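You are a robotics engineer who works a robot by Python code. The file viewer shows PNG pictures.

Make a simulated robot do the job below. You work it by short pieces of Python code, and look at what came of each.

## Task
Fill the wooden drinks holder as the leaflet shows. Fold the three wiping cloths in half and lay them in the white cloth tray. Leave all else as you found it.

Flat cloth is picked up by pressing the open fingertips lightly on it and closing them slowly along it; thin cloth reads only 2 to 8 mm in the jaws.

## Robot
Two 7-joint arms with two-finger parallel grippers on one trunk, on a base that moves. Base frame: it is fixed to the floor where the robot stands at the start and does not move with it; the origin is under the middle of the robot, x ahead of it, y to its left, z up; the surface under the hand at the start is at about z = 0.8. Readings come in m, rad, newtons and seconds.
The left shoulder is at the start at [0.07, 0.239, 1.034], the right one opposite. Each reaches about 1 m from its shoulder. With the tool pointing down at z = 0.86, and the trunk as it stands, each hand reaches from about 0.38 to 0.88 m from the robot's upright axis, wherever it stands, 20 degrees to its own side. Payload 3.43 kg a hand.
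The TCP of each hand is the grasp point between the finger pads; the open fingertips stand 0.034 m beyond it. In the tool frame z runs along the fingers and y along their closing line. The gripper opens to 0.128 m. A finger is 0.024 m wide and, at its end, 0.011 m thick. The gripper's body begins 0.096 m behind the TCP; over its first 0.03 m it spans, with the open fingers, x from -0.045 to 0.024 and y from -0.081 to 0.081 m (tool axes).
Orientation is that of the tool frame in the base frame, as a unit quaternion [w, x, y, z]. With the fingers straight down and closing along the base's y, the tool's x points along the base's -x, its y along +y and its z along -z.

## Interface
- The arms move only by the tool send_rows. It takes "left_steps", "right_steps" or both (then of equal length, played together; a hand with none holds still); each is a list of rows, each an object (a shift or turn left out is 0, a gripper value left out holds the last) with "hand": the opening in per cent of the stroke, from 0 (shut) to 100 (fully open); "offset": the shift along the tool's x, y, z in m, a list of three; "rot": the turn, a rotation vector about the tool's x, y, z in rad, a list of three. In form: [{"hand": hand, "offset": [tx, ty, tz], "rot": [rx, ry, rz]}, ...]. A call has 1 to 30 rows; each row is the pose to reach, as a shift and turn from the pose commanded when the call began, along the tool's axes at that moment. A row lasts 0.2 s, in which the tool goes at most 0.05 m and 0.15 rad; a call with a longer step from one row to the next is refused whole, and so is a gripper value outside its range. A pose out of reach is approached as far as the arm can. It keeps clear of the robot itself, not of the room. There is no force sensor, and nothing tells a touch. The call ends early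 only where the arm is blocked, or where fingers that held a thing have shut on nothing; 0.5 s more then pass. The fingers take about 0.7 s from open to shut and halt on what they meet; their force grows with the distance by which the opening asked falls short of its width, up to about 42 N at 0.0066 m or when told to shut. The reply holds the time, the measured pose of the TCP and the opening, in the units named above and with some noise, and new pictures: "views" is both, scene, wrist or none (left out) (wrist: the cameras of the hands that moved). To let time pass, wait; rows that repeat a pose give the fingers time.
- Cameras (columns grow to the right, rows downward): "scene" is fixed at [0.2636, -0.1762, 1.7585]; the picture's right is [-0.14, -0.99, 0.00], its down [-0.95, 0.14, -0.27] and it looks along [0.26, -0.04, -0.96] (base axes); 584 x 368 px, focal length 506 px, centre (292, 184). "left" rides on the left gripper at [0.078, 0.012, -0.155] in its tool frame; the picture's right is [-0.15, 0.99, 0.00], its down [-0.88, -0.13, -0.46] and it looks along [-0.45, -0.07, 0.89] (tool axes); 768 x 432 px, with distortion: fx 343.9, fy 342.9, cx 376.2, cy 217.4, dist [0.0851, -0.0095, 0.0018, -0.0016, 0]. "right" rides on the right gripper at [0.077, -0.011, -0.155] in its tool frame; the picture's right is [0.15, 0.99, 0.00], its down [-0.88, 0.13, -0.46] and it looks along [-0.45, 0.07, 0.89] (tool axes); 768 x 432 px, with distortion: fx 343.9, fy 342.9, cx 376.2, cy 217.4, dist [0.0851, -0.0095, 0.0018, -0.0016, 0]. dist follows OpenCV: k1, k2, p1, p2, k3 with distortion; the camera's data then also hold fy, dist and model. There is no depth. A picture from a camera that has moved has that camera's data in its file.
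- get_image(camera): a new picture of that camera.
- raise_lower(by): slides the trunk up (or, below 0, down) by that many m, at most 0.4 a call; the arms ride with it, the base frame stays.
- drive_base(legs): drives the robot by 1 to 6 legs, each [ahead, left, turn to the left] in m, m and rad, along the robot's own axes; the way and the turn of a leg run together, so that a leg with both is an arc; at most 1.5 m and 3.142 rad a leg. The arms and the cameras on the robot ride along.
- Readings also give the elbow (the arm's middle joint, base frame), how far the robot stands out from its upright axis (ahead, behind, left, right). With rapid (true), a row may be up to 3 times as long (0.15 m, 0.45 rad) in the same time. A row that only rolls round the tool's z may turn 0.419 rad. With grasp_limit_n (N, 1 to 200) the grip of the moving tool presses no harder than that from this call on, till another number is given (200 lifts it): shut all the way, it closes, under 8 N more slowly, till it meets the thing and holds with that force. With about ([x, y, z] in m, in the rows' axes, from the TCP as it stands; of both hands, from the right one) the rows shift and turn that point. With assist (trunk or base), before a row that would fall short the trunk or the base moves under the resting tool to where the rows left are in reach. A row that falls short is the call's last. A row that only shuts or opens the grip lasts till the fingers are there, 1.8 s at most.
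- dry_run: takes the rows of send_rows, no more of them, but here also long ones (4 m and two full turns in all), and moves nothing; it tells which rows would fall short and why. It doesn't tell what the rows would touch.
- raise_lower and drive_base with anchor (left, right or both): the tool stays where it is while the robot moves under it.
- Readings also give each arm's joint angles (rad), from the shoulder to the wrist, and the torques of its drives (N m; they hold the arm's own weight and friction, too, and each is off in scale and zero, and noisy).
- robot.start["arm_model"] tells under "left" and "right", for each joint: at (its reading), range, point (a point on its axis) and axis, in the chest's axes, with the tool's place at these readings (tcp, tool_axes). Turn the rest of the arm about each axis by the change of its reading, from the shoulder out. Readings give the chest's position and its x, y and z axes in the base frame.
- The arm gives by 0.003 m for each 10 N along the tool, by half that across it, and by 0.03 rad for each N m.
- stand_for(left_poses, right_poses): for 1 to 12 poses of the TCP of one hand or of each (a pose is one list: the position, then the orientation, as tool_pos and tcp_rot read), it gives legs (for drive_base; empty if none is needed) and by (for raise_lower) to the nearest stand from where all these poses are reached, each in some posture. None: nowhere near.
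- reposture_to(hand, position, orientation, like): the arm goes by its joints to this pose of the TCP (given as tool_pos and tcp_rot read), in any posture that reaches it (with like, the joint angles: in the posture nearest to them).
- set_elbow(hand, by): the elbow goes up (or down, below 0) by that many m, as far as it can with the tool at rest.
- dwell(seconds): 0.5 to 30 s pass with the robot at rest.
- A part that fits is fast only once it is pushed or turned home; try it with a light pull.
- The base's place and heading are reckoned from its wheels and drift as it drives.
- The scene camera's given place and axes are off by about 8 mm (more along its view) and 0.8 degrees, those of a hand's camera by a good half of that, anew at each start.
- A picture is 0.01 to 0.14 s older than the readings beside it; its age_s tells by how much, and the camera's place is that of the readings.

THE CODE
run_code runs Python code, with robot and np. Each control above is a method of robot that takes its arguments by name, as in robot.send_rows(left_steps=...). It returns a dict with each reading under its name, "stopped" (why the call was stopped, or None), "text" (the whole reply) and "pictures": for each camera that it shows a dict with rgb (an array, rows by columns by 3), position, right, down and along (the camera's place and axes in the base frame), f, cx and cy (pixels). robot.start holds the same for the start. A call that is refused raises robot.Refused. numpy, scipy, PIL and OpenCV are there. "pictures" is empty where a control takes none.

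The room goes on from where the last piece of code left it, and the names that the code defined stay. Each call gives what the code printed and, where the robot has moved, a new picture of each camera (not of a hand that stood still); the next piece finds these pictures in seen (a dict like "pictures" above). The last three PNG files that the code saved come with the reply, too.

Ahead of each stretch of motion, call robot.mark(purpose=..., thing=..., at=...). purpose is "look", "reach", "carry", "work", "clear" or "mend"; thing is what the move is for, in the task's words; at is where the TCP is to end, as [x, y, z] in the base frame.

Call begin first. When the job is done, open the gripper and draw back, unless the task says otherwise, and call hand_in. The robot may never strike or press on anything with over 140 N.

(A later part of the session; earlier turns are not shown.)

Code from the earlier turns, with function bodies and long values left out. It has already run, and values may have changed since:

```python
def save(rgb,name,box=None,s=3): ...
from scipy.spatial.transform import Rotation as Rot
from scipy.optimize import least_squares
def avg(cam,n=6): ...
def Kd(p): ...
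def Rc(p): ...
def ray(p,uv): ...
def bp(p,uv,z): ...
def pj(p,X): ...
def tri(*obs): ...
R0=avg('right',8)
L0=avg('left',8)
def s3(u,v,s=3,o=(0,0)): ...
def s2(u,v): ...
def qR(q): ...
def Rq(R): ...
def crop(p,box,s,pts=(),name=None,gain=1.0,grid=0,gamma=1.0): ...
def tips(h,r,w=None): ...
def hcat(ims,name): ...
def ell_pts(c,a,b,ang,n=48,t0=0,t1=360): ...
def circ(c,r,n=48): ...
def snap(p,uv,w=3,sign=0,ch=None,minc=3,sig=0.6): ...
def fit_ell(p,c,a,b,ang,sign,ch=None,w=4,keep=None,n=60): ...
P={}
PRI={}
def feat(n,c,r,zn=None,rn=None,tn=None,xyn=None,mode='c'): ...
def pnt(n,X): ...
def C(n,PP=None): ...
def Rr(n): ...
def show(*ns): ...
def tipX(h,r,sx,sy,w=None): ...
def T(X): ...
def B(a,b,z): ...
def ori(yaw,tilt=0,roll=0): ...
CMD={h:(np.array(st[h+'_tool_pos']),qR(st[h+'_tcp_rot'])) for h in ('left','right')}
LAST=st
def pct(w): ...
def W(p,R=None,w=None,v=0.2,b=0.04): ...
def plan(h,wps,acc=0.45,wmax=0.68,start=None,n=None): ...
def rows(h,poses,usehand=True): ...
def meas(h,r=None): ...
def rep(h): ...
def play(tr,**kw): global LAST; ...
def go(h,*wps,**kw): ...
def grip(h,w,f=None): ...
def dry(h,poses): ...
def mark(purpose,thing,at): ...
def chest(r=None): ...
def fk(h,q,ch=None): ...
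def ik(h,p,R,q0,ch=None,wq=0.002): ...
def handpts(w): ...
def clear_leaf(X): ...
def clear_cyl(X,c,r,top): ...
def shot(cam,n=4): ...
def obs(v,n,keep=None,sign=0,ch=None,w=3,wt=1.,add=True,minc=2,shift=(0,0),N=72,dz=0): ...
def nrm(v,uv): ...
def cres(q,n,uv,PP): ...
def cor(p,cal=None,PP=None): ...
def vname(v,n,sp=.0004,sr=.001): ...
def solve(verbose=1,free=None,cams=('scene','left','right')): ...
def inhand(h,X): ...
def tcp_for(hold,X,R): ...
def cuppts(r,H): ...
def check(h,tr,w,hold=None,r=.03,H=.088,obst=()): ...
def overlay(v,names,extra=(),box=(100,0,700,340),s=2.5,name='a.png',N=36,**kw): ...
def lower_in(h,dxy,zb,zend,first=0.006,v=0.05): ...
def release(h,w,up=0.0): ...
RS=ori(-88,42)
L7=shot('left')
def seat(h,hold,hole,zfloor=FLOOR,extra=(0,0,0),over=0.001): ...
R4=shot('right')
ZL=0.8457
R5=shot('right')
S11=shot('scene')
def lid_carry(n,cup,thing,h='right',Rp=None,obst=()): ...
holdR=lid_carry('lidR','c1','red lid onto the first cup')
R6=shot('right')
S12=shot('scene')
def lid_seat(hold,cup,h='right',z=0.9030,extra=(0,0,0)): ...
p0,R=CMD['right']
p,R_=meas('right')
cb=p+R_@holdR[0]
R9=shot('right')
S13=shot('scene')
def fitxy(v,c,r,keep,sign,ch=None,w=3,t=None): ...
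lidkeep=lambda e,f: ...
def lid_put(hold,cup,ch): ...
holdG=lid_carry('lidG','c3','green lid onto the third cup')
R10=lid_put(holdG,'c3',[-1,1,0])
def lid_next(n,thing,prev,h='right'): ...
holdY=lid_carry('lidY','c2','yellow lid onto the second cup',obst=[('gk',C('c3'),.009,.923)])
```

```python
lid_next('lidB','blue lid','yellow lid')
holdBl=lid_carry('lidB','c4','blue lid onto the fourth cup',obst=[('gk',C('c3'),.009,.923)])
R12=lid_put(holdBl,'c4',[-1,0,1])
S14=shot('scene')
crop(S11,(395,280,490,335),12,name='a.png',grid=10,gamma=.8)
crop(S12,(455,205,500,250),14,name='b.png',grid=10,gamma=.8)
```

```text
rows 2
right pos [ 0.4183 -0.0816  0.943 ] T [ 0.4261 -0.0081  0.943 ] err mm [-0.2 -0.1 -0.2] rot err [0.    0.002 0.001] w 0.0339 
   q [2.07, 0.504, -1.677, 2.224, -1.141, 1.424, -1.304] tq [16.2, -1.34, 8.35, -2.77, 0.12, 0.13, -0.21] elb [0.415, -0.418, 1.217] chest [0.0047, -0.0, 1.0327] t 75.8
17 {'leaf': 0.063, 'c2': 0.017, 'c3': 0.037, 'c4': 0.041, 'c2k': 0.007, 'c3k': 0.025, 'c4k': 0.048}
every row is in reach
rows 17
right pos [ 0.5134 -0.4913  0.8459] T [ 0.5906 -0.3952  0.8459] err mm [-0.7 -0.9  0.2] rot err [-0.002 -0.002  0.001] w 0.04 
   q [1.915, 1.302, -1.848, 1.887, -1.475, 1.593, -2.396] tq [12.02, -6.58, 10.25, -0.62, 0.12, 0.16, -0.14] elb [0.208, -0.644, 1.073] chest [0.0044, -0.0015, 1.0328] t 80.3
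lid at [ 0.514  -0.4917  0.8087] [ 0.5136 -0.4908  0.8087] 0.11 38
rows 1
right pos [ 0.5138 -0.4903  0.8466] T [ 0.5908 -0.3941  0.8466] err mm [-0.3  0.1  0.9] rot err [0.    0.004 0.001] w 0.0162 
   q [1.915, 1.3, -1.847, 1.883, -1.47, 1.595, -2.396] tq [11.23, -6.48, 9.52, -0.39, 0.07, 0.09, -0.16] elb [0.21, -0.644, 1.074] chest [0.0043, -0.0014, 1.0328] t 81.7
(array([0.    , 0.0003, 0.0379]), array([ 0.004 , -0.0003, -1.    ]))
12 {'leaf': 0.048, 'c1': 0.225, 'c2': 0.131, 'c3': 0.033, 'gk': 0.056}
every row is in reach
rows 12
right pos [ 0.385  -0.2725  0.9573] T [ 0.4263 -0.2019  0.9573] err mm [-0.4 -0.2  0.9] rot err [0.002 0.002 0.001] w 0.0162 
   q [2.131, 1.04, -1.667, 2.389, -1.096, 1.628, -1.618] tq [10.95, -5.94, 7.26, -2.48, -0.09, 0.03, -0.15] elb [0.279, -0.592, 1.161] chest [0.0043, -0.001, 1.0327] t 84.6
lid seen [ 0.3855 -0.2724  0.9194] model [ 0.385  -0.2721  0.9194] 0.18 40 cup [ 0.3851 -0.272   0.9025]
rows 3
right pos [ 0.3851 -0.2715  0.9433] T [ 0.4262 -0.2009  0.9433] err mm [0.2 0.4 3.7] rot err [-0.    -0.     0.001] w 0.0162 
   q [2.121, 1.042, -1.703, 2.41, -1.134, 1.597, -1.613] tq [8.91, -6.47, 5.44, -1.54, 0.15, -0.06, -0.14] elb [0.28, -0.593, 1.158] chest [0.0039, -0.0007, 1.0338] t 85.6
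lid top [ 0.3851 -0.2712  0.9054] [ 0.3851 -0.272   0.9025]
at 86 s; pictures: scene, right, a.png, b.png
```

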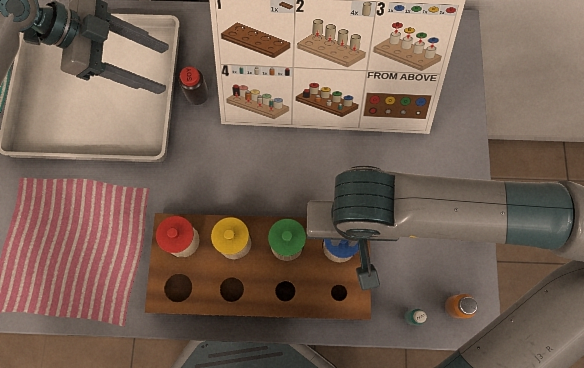

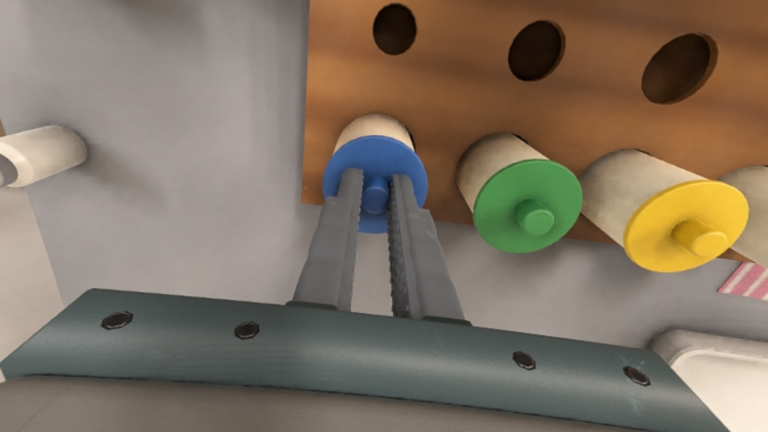

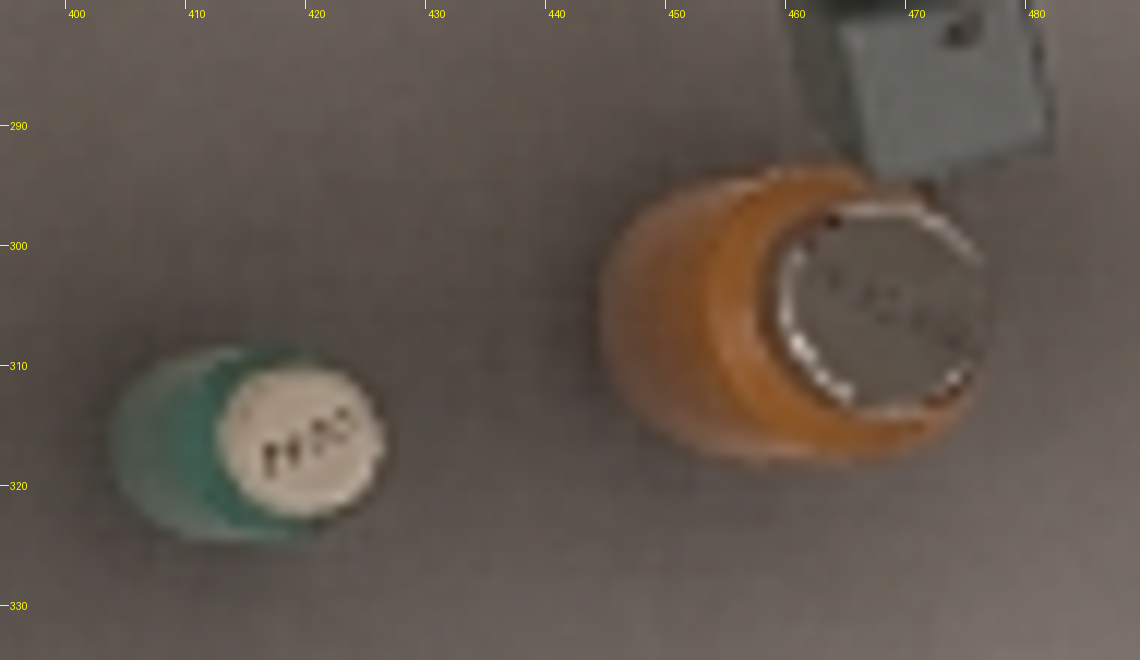

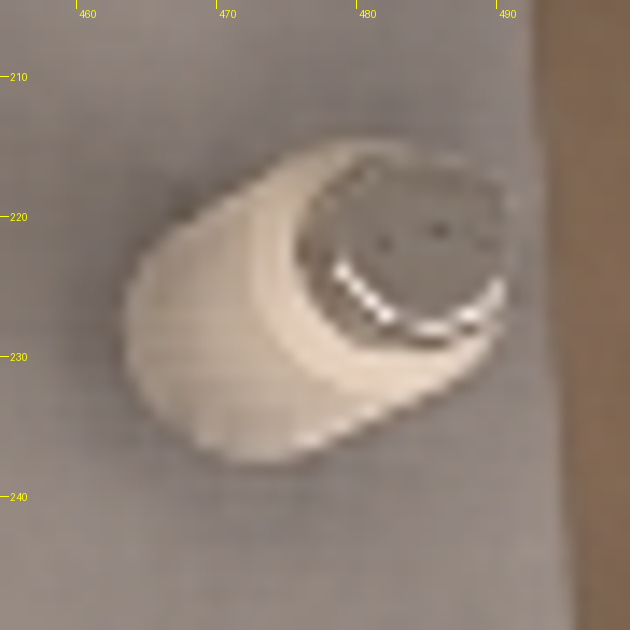

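```python
Sq=cor(S11)
feat('pepb',bp(cor(R5),(222,221),.8003),.0165,zn='table.z',xyn='pep')
d5=obs(R5,'pepb',lambda e,f:f<-0.25,-1,w=5);d0=obs(R0,'pepb',lambda e,f:f<-0.25,-1,w=6,add=False)
solve(0,free=['pep'],cams=());d0=obs(R0,'pepb',lambda e,f:f<-0.25,-1,w=3);d4=obs(R4,'pepb',lambda e,f:f<-0.25,-1,w=3);ds=obs(S12,'pepb',lambda e,f:f<-0.25,-1,w=2)
solve(1,free=['pep'],cams=());show('pepb')
def height(v,xy,uv):
    q=cor(v);zs=np.arange(.83,.93,.0002);e=[np.linalg.norm(pj(q,np.r_[xy[:2],z])-uv) for z in zs];return round(zs[np.argmin(e)],4),round(min(e),1)
print('pep top',height(R0,C('pepb'),s2(168,226)),height(S12,C('pepb'),(484.5,221.5)))
feat('orb',bp(Sq,(455.5,306),.8003),.020,zn='table.z',xyn='or');PRI['orb.r']=(.020,.0003)
do=obs(S11,'orb',lambda e,f:f<-0.15,-1,ch=[1,0,-1],w=2.5)
feat('teb',bp(Sq,(411.3,316.5),.8003),.0131,zn='table.z',xyn='te');PRI['teb.r']=(.0131,.0003)
dt=obs(S11,'teb',lambda e,f:f<-0.15,-1,ch=[-1,1,0],w=2.5,minc=1)
solve(1,free=['or','te'],cams=());show('orb','teb')
print('or top',height(S11,C('orb'),(468.3,305.3)),'te top',height(S11,C('teb'),(419.6,316.3)))
print(T(C('orb')),T(C('teb')),T(C('pepb')));show('F1','F2','F3','F4')
hcat([crop(R5,(125,185,270,300),4,d5),crop(S11,(395,285,490,335),9,np.r_[do,dt])],'a.png')
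overlay(L7,[],[circ(np.r_[C(n)[:2],z],r,12) for n,r in(('orb',.02),('teb',.0131)) for z in (.86,.88)],box=(140,255,240,325),s=10,name='b.png',gamma=.7)
overlay(R0,['pepb'],[circ(np.r_[C('pepb')[:2],z],r,24) for z,r in ((.865,.0165),(.885,.012))],box=(50,60,190,150),s=8,name='c.png')
```

```text
[]
{}
pepb [ 0.3848 -0.5325  0.8007  0.0171] sd mm [0.1 0.2 0.6 0.2]
pep top (np.float64(0.8666), np.float64(0.2)) (np.float64(0.866), np.float64(0.4))
[]
{}
orb [ 0.2474 -0.468   0.8007  0.02  ] sd mm [0.4 0.5 0.6 0.3]
teb [ 0.2413 -0.3826  0.8007  0.013 ] sd mm [0.4 0.5 0.6 0.3]
or top (np.float64(0.8712), np.float64(0.1)) te top (np.float64(0.8692), np.float64(0.1))
[ 0.3246 -0.4182  0.8007] [ 0.3038 -0.3352  0.8007] [ 0.471  -0.458   0.8007]
F1 [0.3512 0.0282 0.8382 0.0252] sd mm [0.3 0.4 0.5 0.1]
F2 [ 0.3348 -0.0669  0.8382  0.0215] sd mm [0.3 0.3 0.5 0.1]
F3 [ 0.3182 -0.1615  0.8382  0.018 ] sd mm [0.3 0.3 0.5 0.1]
F4 [ 0.3018 -0.2561  0.8382  0.0147] sd mm [0.3 0.3 0.5 0.1]
at 86 s; pictures: a.png, b.png, c.png
```

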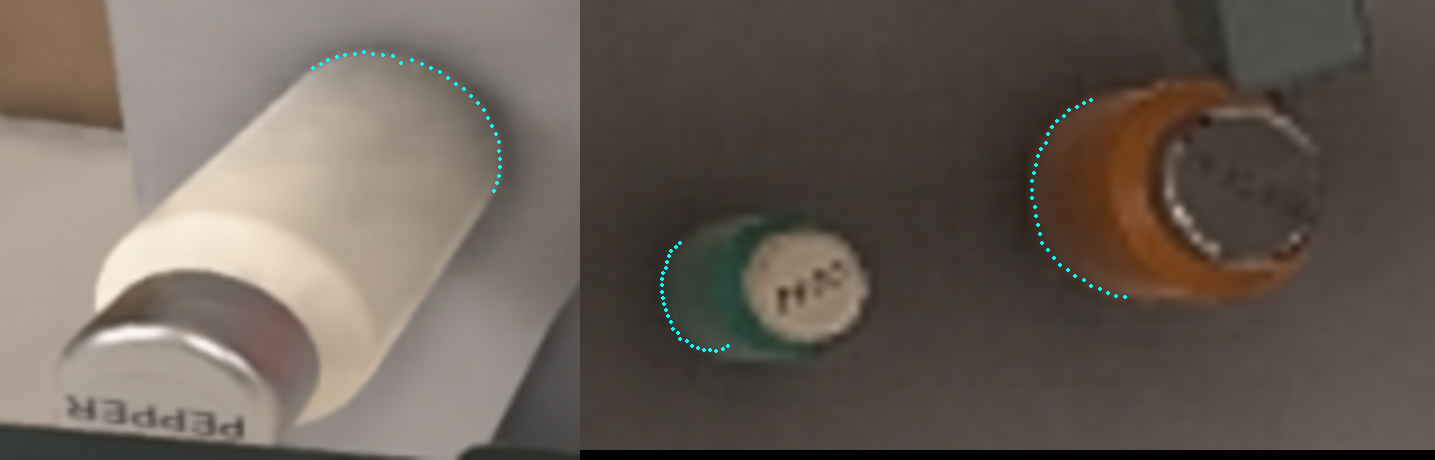

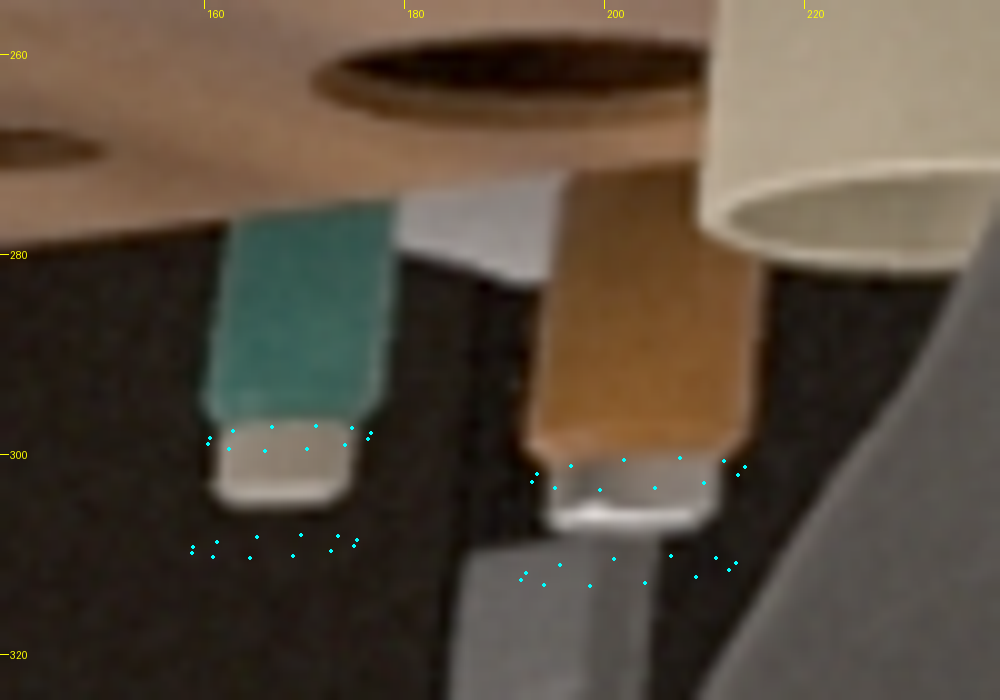

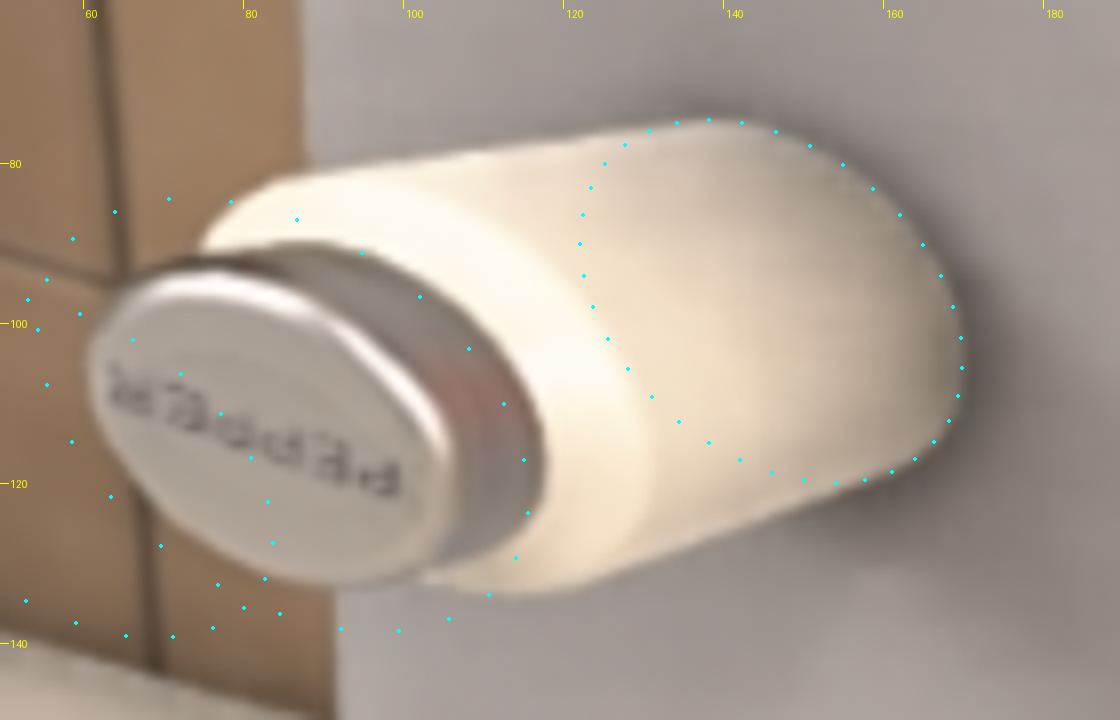

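```python
BACK=0.13
waitR=np.r_[C('teb')[:2]+[BACK,0],0.945]
mark('clear','blue lid',waitR)
p0,R=CMD['right'];p0=p0+[0,0,.003]
play({'right':[(p0,R,pct(.014)),(p0,R,pct(.034))]})
tr=plan('right',[W(p0+[0,0,.04],b=.02),W(waitR,w=.055)])
check('right',tr,.04,obst=[('k4',C('c4'),.009,.923),('c4',C('c4'),.032,.906)])
play({'right':tr})
gS=np.r_[C('soy')[:2],0.853]-0.012*RS[:,2]
mark('reach','soy bottle',gS)
tr=plan('left',[W(gS-0.04*RS[:,2],v=.12,b=.02),W(gS,v=.1)])
check('left',tr,.07,obst=[('soy',C('soy'),.024,.866)])
play({'left':tr})
L8=shot('left')
overlay(L8,['soy'],[circ(np.r_[C('soy')[:2],.8],.0237),circ(np.r_[C('soy')[:2],.866],.0237)],gamma=.7,box=(250,50,520,310),s=4)
RF=ori(-98,42)
hs=(RS.T@(np.r_[C('soy')[:2],.8003]-gS),None)
dry('left',[(gS+[0,0,.12],RS),(tcp_for(hs,np.r_[C('F1')[:2],.92],RF),RF),(tcp_for(hs,np.r_[C('F1')[:2],.814],RF),RF)])
X=tcp_for(hs,np.r_[C('F1')[:2],.814],RF)+handpts(.06)@RF.T;print(clear_cyl(X,C('c1'),.032,.906),X[:,2].min())
```

```text
rows 2
right pos [ 0.3847 -0.2718  0.9432] T [ 0.4259 -0.2012  0.9432] err mm [-0.2  0.1  0.6] rot err [0.    0.002 0.001] w 0.0342 
   q [2.121, 1.044, -1.702, 2.412, -1.133, 1.599, -1.613] tq [11.6, -6.48, 7.62, -2.28, 0.13, 0.02, -0.14] elb [0.28, -0.593, 1.158] chest [0.0043, -0.0009, 1.0335] t 86.3
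6 {'leaf': 9.0, 'k4': 0.008, 'c4': 0.015}
every row is in reach
rows 6
right pos [ 0.3706 -0.3825  0.9456] T [ 0.4311 -0.3127  0.9456] err mm [-0.7  0.1  0.6] rot err [ 0.004 -0.004  0.003] w 0.0563 
   q [2.147, 1.347, -1.691, 2.363, -1.166, 1.782, -1.918] tq [7.6, -8.16, 7.52, -1.81, -0.1, 0.06, -0.15] elb [0.178, -0.65, 1.099] chest [0.004, -0.0013, 1.033] t 88.2
5 {'leaf': 0.029, 'soy': 0.012}
every row is in reach
rows 5
left pos [ 0.7427 -0.0288  0.8615] T [0.7365 0.1    0.8615] err mm [-0.1 -0.4 -0.4] rot err [-0.002  0.     0.001] w 0.0734 
   q [1.452, 0.274, -1.279, 1.03, 1.953, -1.319, -1.021] tq [38.75, 0.4, 6.22, 1.53, 0.48, 0.5, 0.01] elb [0.489, 0.326, 0.993] chest [0.004, -0.0015, 1.0334] t 89.7
every row is in reach
0.003935064945111123 0.8416521159568321
at 90 s; pictures: scene, right, left, a.png
```

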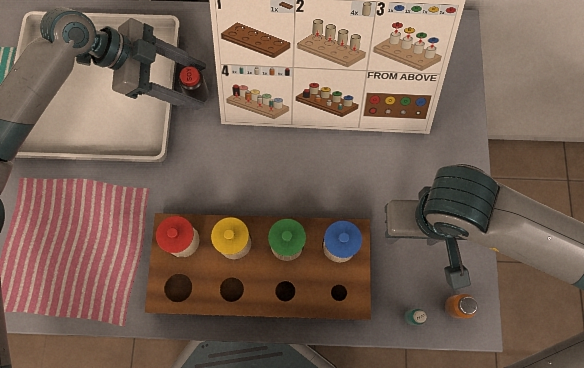

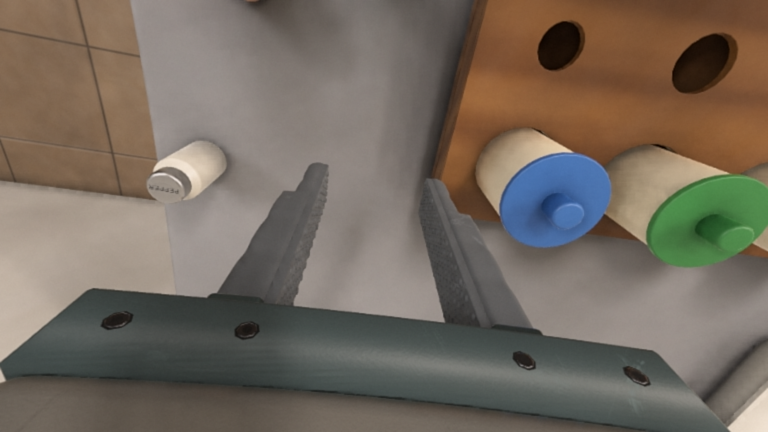

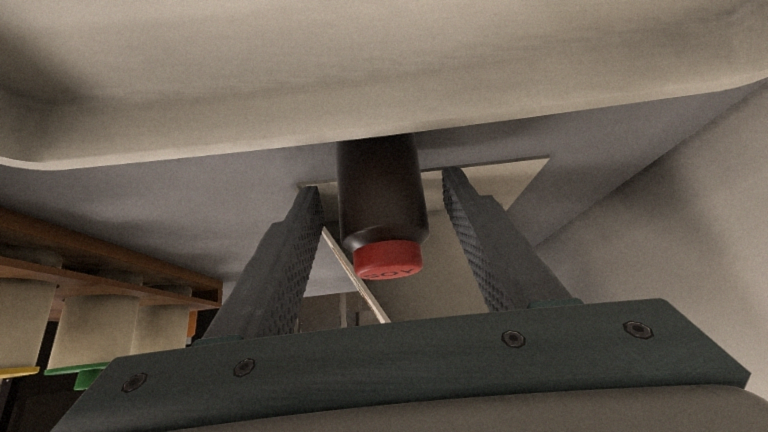

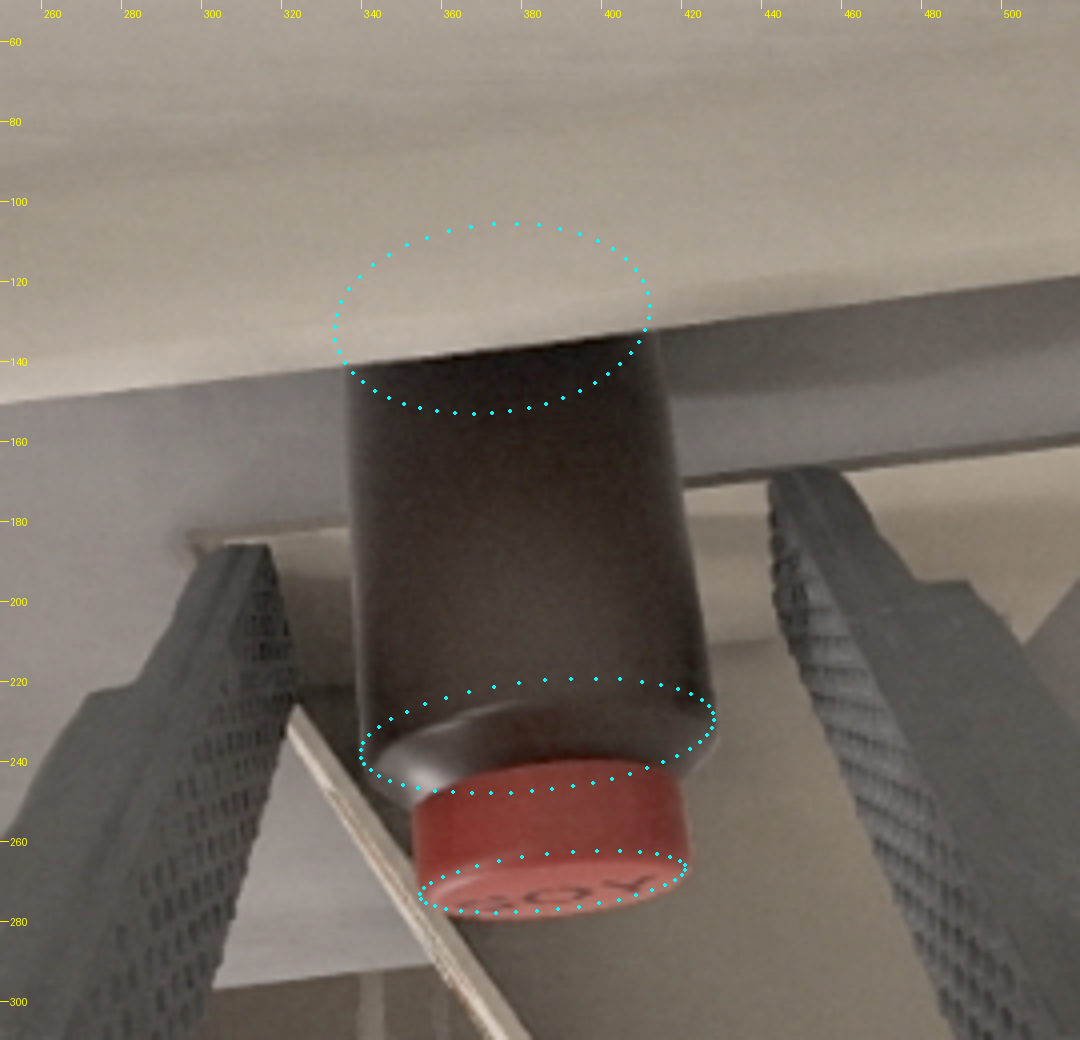

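```python
for yw in(-80,-85,-90,-95):
    RF=ori(yw,42);g=tcp_for(hs,np.r_[C('F1')[:2],.814],RF)
    print(yw,min(clear_cyl(g+[0,0,dz]+handpts(.058)@RF.T,C('c1'),.032,.906) for dz in(0,.02,.04)),ik('left',g,RF,np.array([1.477,.759,-1.337,2.344,1.627,-1.004,.016])))
grip('left',0,25)
holdS=inhand('left',np.r_[C('soy')[:2],0.8003]);holdS[0][1]=0.0005;print(holdS)
RF=ori(-92,42)
tgt=tcp_for(holdS,np.r_[C('F1')[:2],0.850],RF);p0=CMD['left'][0]
tr=plan('left',[W(p0+B(-.01,0.01,0.135),b=0.06),W(tgt+[0,0,0.088],RF,b=0.035),W(tgt,v=.1)])
check('left',tr,.048,holdS,r=.024,H=.086,obst=[('c1',C('c1'),.032,.906),('k1',C('c1'),.009,.923)])
dry('left',[(p,R) for p,R,_ in tr]+[(tgt-[0,0,.038],RF)])
```

```text
-80 0.009073781299239532 (array([ 1.4989,  0.804 , -1.4101,  2.4933,  1.6289, -0.952 ,  0.0875]), np.float64(0.021056029165074458))
-85 0.008805998715246725 (array([ 1.4712,  0.8054, -1.382 ,  2.4933,  1.6545, -0.9663,  0.002 ]), np.float64(0.011768214688326572))
-90 0.007864900781037423 (array([ 1.4429,  0.8029, -1.3509,  2.4933,  1.6784, -0.9874, -0.0777]), np.float64(0.0024261175097380935))
-95 0.006248516176756577 (array([ 1.4261,  0.7925, -1.3322,  2.4613,  1.747 , -1.0126, -0.2001]), np.float64(1.0719459801538356e-05))
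rows 1
left pos [ 0.7425 -0.0289  0.8616] T [0.7363 0.0998 0.8616] err mm [-0.3 -0.5 -0.3] rot err [0.001 0.003 0.001] w 0.0468 
   q [1.454, 0.272, -1.279, 1.028, 1.953, -1.323, -1.018] tq [38.25, 0.63, 5.75, 0.71, 0.59, 0.39, -0.1] elb [0.489, 0.325, 0.994] chest [0.0041, -0.0014, 1.0334] t 91.6
(array([0.0354, 0.0005, 0.0506]), array([-0.6684, -0.0033, -0.7438]))
18 {'leaf': 0.03, 'c1': 0.015, 'k1': 0.014}
every row is in reach
every row is in reach
at 92 s; pictures: scene, left
```

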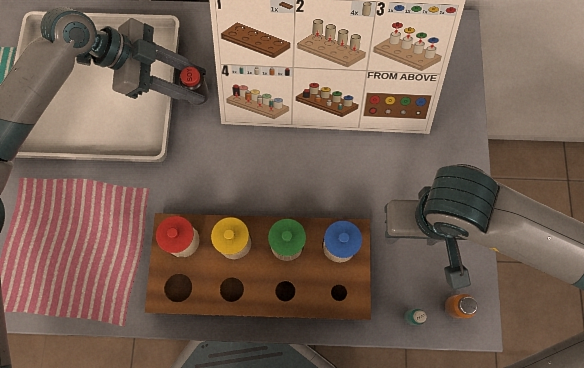

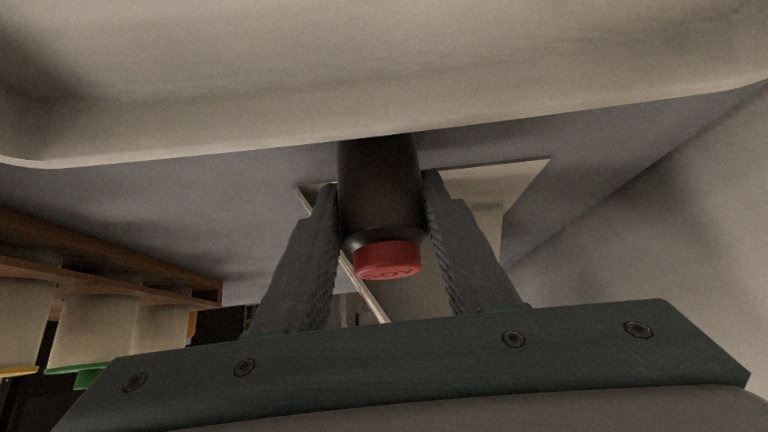

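```python
RF=ori(-94,42)
tgt=tcp_for(holdS,np.r_[C('F1')[:2],0.850],RF);p0=CMD['left'][0]
tr=plan('left',[W(p0+B(-.01,0.015,0.14),b=0.07),W(tgt+B(0,0.012,0.095),RF,b=0.035),W(tgt+[0,0,.02],v=.12,b=.01),W(tgt,v=.08)])
check('left',tr,.048,holdS,r=.024,H=.086,obst=[('c1',C('c1'),.032,.906),('k1',C('c1'),.009,.923)])
mark('carry','soy bottle to the largest front hole',tgt-[0,0,.036])
play({'left':tr})
L9=shot('left');S15=shot('scene')
p,R=meas('left');cb=p+R@holdS[0];print(cb,C('F1'))
overlay(L9,['F1','F2','F3'],[circ(cb,.0235,24),circ(cb+[0,0,.0851],.0171,24)],gamma=.6,box=(250,50,520,310),s=4.5)
overlay(S15,['F2'],[circ(cb+[0,0,.0851],.0171,24)],gamma=.8,box=(130,240,260,320),s=8,name='b.png')
```

```text
18 {'leaf': 0.031, 'c1': 0.015, 'k1': 0.021}
every row is in reach
rows 18
left pos [0.3525 0.0354 0.9107] T [0.3411 0.0958 0.9107] err mm [-0.1 -0.3 -0.6] rot err [-0.001  0.004 -0.001] w 0.0468 
   q [1.491, 0.785, -1.271, 2.468, 1.824, -1.038, -0.141] tq [24.89, 1.22, 5.22, -2.18, -0.05, 0.94, 0.0] elb [0.395, 0.52, 1.017] chest [0.0031, -0.0008, 1.0325] t 95.7
[0.3509 0.0279 0.8494] [0.3512 0.0282 0.8382]
at 96 s; pictures: scene, left, a.png, b.png
```

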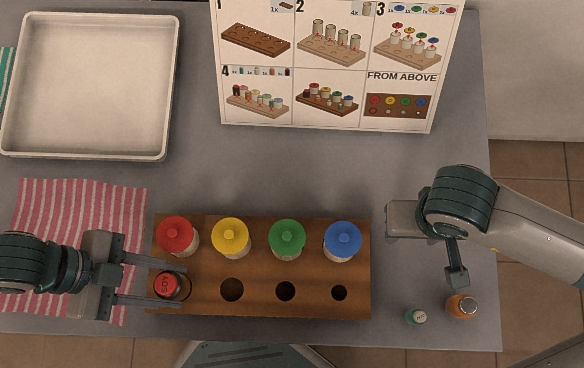

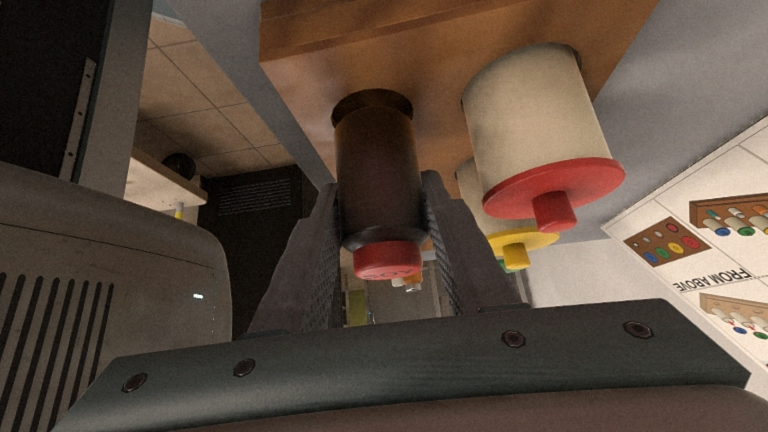

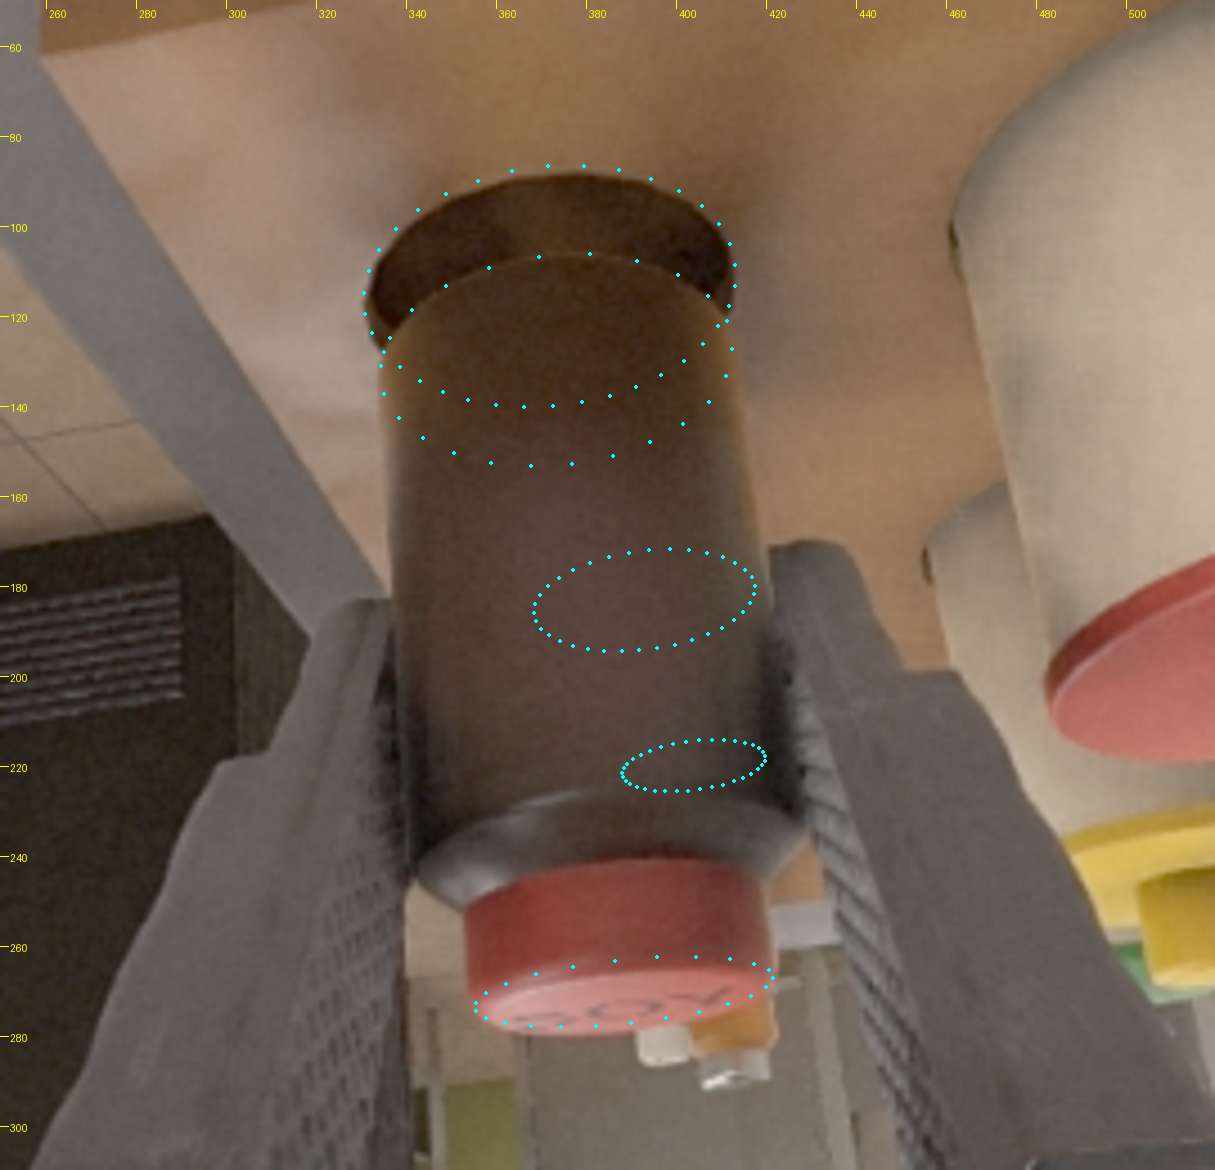

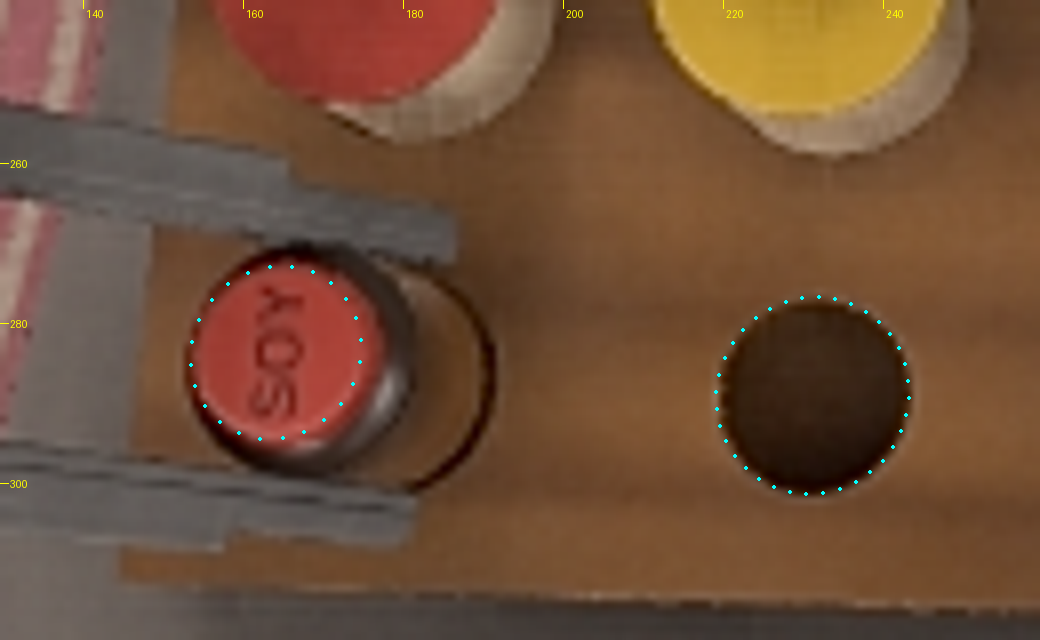

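```python
seat('left',holdS,'F1',extra=B(0,-.0006,0))
for nm,v,uvs in [('pink',S11,[(19.3,178),(148,188.5),(124.5,325.5)]),('pink',R6,[(441,248),(672,292)]),('yellow',R6,[(731,296)]),('teal',R6,[(728,318)]),('teal',L0,[s2(1493,13),s2(1425,596)]),('pink',R9,[(662,155)])]:
    print(nm,[T(bp(cor(v),uv,.802)) for uv in uvs])
```

```text
rows 5
left pos [0.3528 0.0356 0.8755] T [0.3413 0.096  0.8755] err mm [0.1 0.2 0.4] rot err [-0.001  0.001  0.002] w 0.0468 
   q [1.417, 0.794, -1.312, 2.478, 1.728, -1.018, -0.159] tq [23.98, 2.31, 5.42, -1.15, 0.04, 0.92, 0.0] elb [0.39, 0.523, 0.992] chest [0.0031, -0.0008, 1.0325] t 97.1
bottom [0.3514 0.0281 0.8142] [0.3512 0.0282 0.8382]
pink [array([0.5453, 0.4286, 0.802 ]), array([0.5313, 0.1717, 0.802 ]), array([0.2721, 0.1873, 0.802 ])]
pink [array([0.5312, 0.1732, 0.802 ]), array([0.5482, 0.4302, 0.802 ])]
yellow [array([0.5431, 0.4896, 0.802 ])]
teal [array([0.5721, 0.5039, 0.802 ])]
teal [array([0.574 , 0.5055, 0.802 ]), array([0.8517, 0.6112, 0.802 ])]
pink [array([0.5333, 0.17  , 0.802 ])]
at 97 s; pictures: scene, left
```

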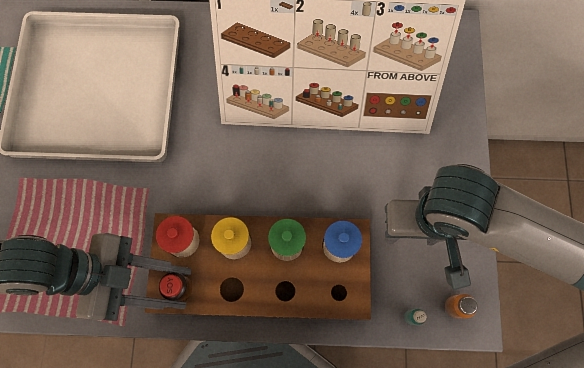

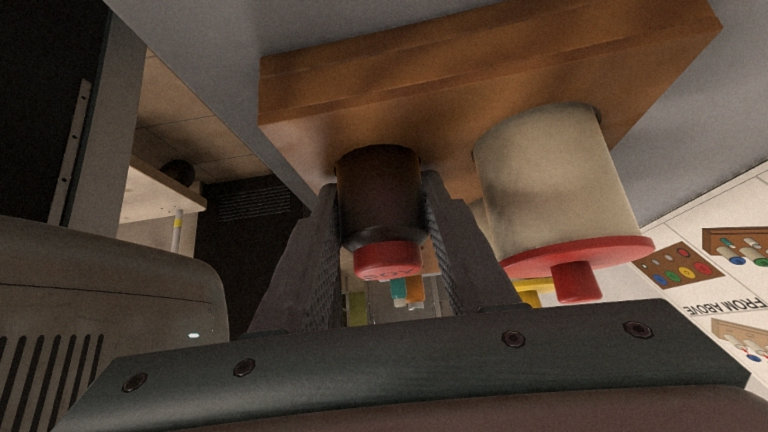

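```python
waitL=np.array([0.42,0.20,0.97]);RwL=ori(-80.05,0)
mark('clear','soy bottle',waitL)
grip('left',0.058)
p0=CMD['left'][0]
tr=plan('left',[W(p0+B(0,.047,.052),v=.12,b=.025),W(waitL,RwL,0.045)])
check('left',tr,.058,obst=[('c1',C('c1'),.032,.906),('soy',C('F1'),.0237,.885),('cap',C('F1'),.018,.9)])
play({'left':tr})
S16=shot('scene')
def basepose(r): return np.array(r['robot x, y, heading'])
def drive(legs,**kw):
    global LAST
    old={h:meas(h) for h in CMD};b0=basepose(LAST)
    LAST=robot.drive_base(legs=legs,**kw);b1=basepose(LAST)
    print(LAST['text'])
    Rz_=Rot.from_euler('z',b1[2]-b0[2]).as_matrix()
    for h in CMD:
        p,R=CMD[h];CMD[h]=(Rz_@(p-np.r_[b0[:2],0])+np.r_[b1[:2],0],Rz_@R);rep(h)
print(basepose(LAST))
mark('reach','teal bottle',np.r_[C('teb')[:2],.945])
drive([[-BACK,0,0]])
S17=shot('scene');R13=shot('right')
print(S17['position'],S17['along'],S17['right'])
overlay(S17,['F2','F3','F4','teb','orb','pepb'],[circ(np.r_[C(n)[:2],.9055],.0318,24) for n in('c1','c2','c3','c4')],box=(130,130,510,290),s=4.5)
overlay(R13,['F3','F4','teb','orb','pepb'],box=(0,0,768,340),s=2.2,name='b.png')
```

```text
rows 1
left pos [0.3528 0.0351 0.8749] T [0.3414 0.0955 0.8749] err mm [ 0.1 -0.3 -0.2] rot err [-0.001  0.002  0.003] w 0.058 
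   q [1.415, 0.792, -1.314, 2.478, 1.726, -1.018, -0.159] tq [23.32, 1.63, 5.02, -1.48, -0.09, 0.78, -0.11] elb [0.391, 0.522, 0.991] chest [0.003, -0.0008, 1.0325] t 97.7
10 {'leaf': 9.0, 'c1': 0.009, 'soy': 0.003, 'cap': 0.009}
every row is in reach
rows 10
left pos [0.42   0.1997 0.9693] T [0.3792 0.2693 0.9693] err mm [ 0.  -0.3 -0.7] rot err [-0.001  0.001 -0.001] w 0.044 
   q [1.883, 0.813, -1.382, 2.274, 2.009, -1.735, -0.052] tq [23.74, -0.54, 4.9, -3.52, -0.21, 0.07, -0.12] elb [0.37, 0.529, 1.137] chest [0.003, -0.0007, 1.0331] t 100.9
[0.0006 0.0005 0.003 ]
time: 102.6
left_tool_pos: [0.2906, 0.2004, 0.969]
left_tcp_rot: [0.001, 0.708, 0.707, -0.001]
left_width: 0.044
left_joint angles: [1.883, 0.815, -1.382, 2.278, 2.007, -1.735, -0.052]
left_joint torques: [23.33, -0.95, 4.77, -4.29, -0.19, 0.06, -0.12]
left_elbow: [0.242, 0.529, 1.137]
right_tool_pos: [0.2417, -0.3822, 0.9461]
right_tcp_rot: [0.003, 0.086, 0.996, 0.002]
right_width: 0.0563
right_joint angles: [2.147, 1.349, -1.691, 2.361, -1.169, 1.782, -1.92]
right_joint torques: [7.5, -8.83, 7.18, -2.35, -0.13, 0.01, -0.23]
right_elbow: [0.05, -0.65, 1.099]
trunk travel left (down, up): [-0.514, 0.426]
robot x, y, heading: [-0.128, 0.0002, -0.001]
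stands out: [0.48, 0.3, 0.6, 0.72]
chest position: [-0.1258, -0.0004, 1.0332]
chest axes: [[1.0, 0.0001, -0.0021], [-0.0001, 1.0, 0.0007], [0.0021, -0.0007, 1.0]]
left pos [0.2906 0.2004 0.969 ] T [0.2516 0.2476 0.969 ] err mm [-1.6  2.4 -1. ] rot err [-0.003  0.     0.003] w 0.044 
   q [1.883, 0.815, -1.382, 2.278, 2.007, -1.735, -0.052] tq [23.33, -0.95, 4.77, -4.29, -0.19, 0.06, -0.12] elb [0.242, 0.529, 1.137] chest [-0.1258, -0.0004, 1.0332] t 102.6
right pos [ 0.2417 -0.3822  0.9461] T [ 0.3041 -0.3347  0.9461] err mm [0.5 2.2 1.1] rot err [ 0.003 -0.006  0.005] w 0.0563 
   q [2.147, 1.349, -1.691, 2.361, -1.169, 1.782, -1.92] tq [7.5, -8.83, 7.18, -2.35, -0.13, 0.01, -0.23] elb [0.05, -0.65, 1.099] chest [-0.1258, -0.0004, 1.0332] t 102.6
[ 0.2636 -0.1762  1.7585] [ 0.2635 -0.0379 -0.9639] [-0.1425 -0.9898  0.    ]
at 103 s; pictures: scene, right, left, a.png, b.png
```

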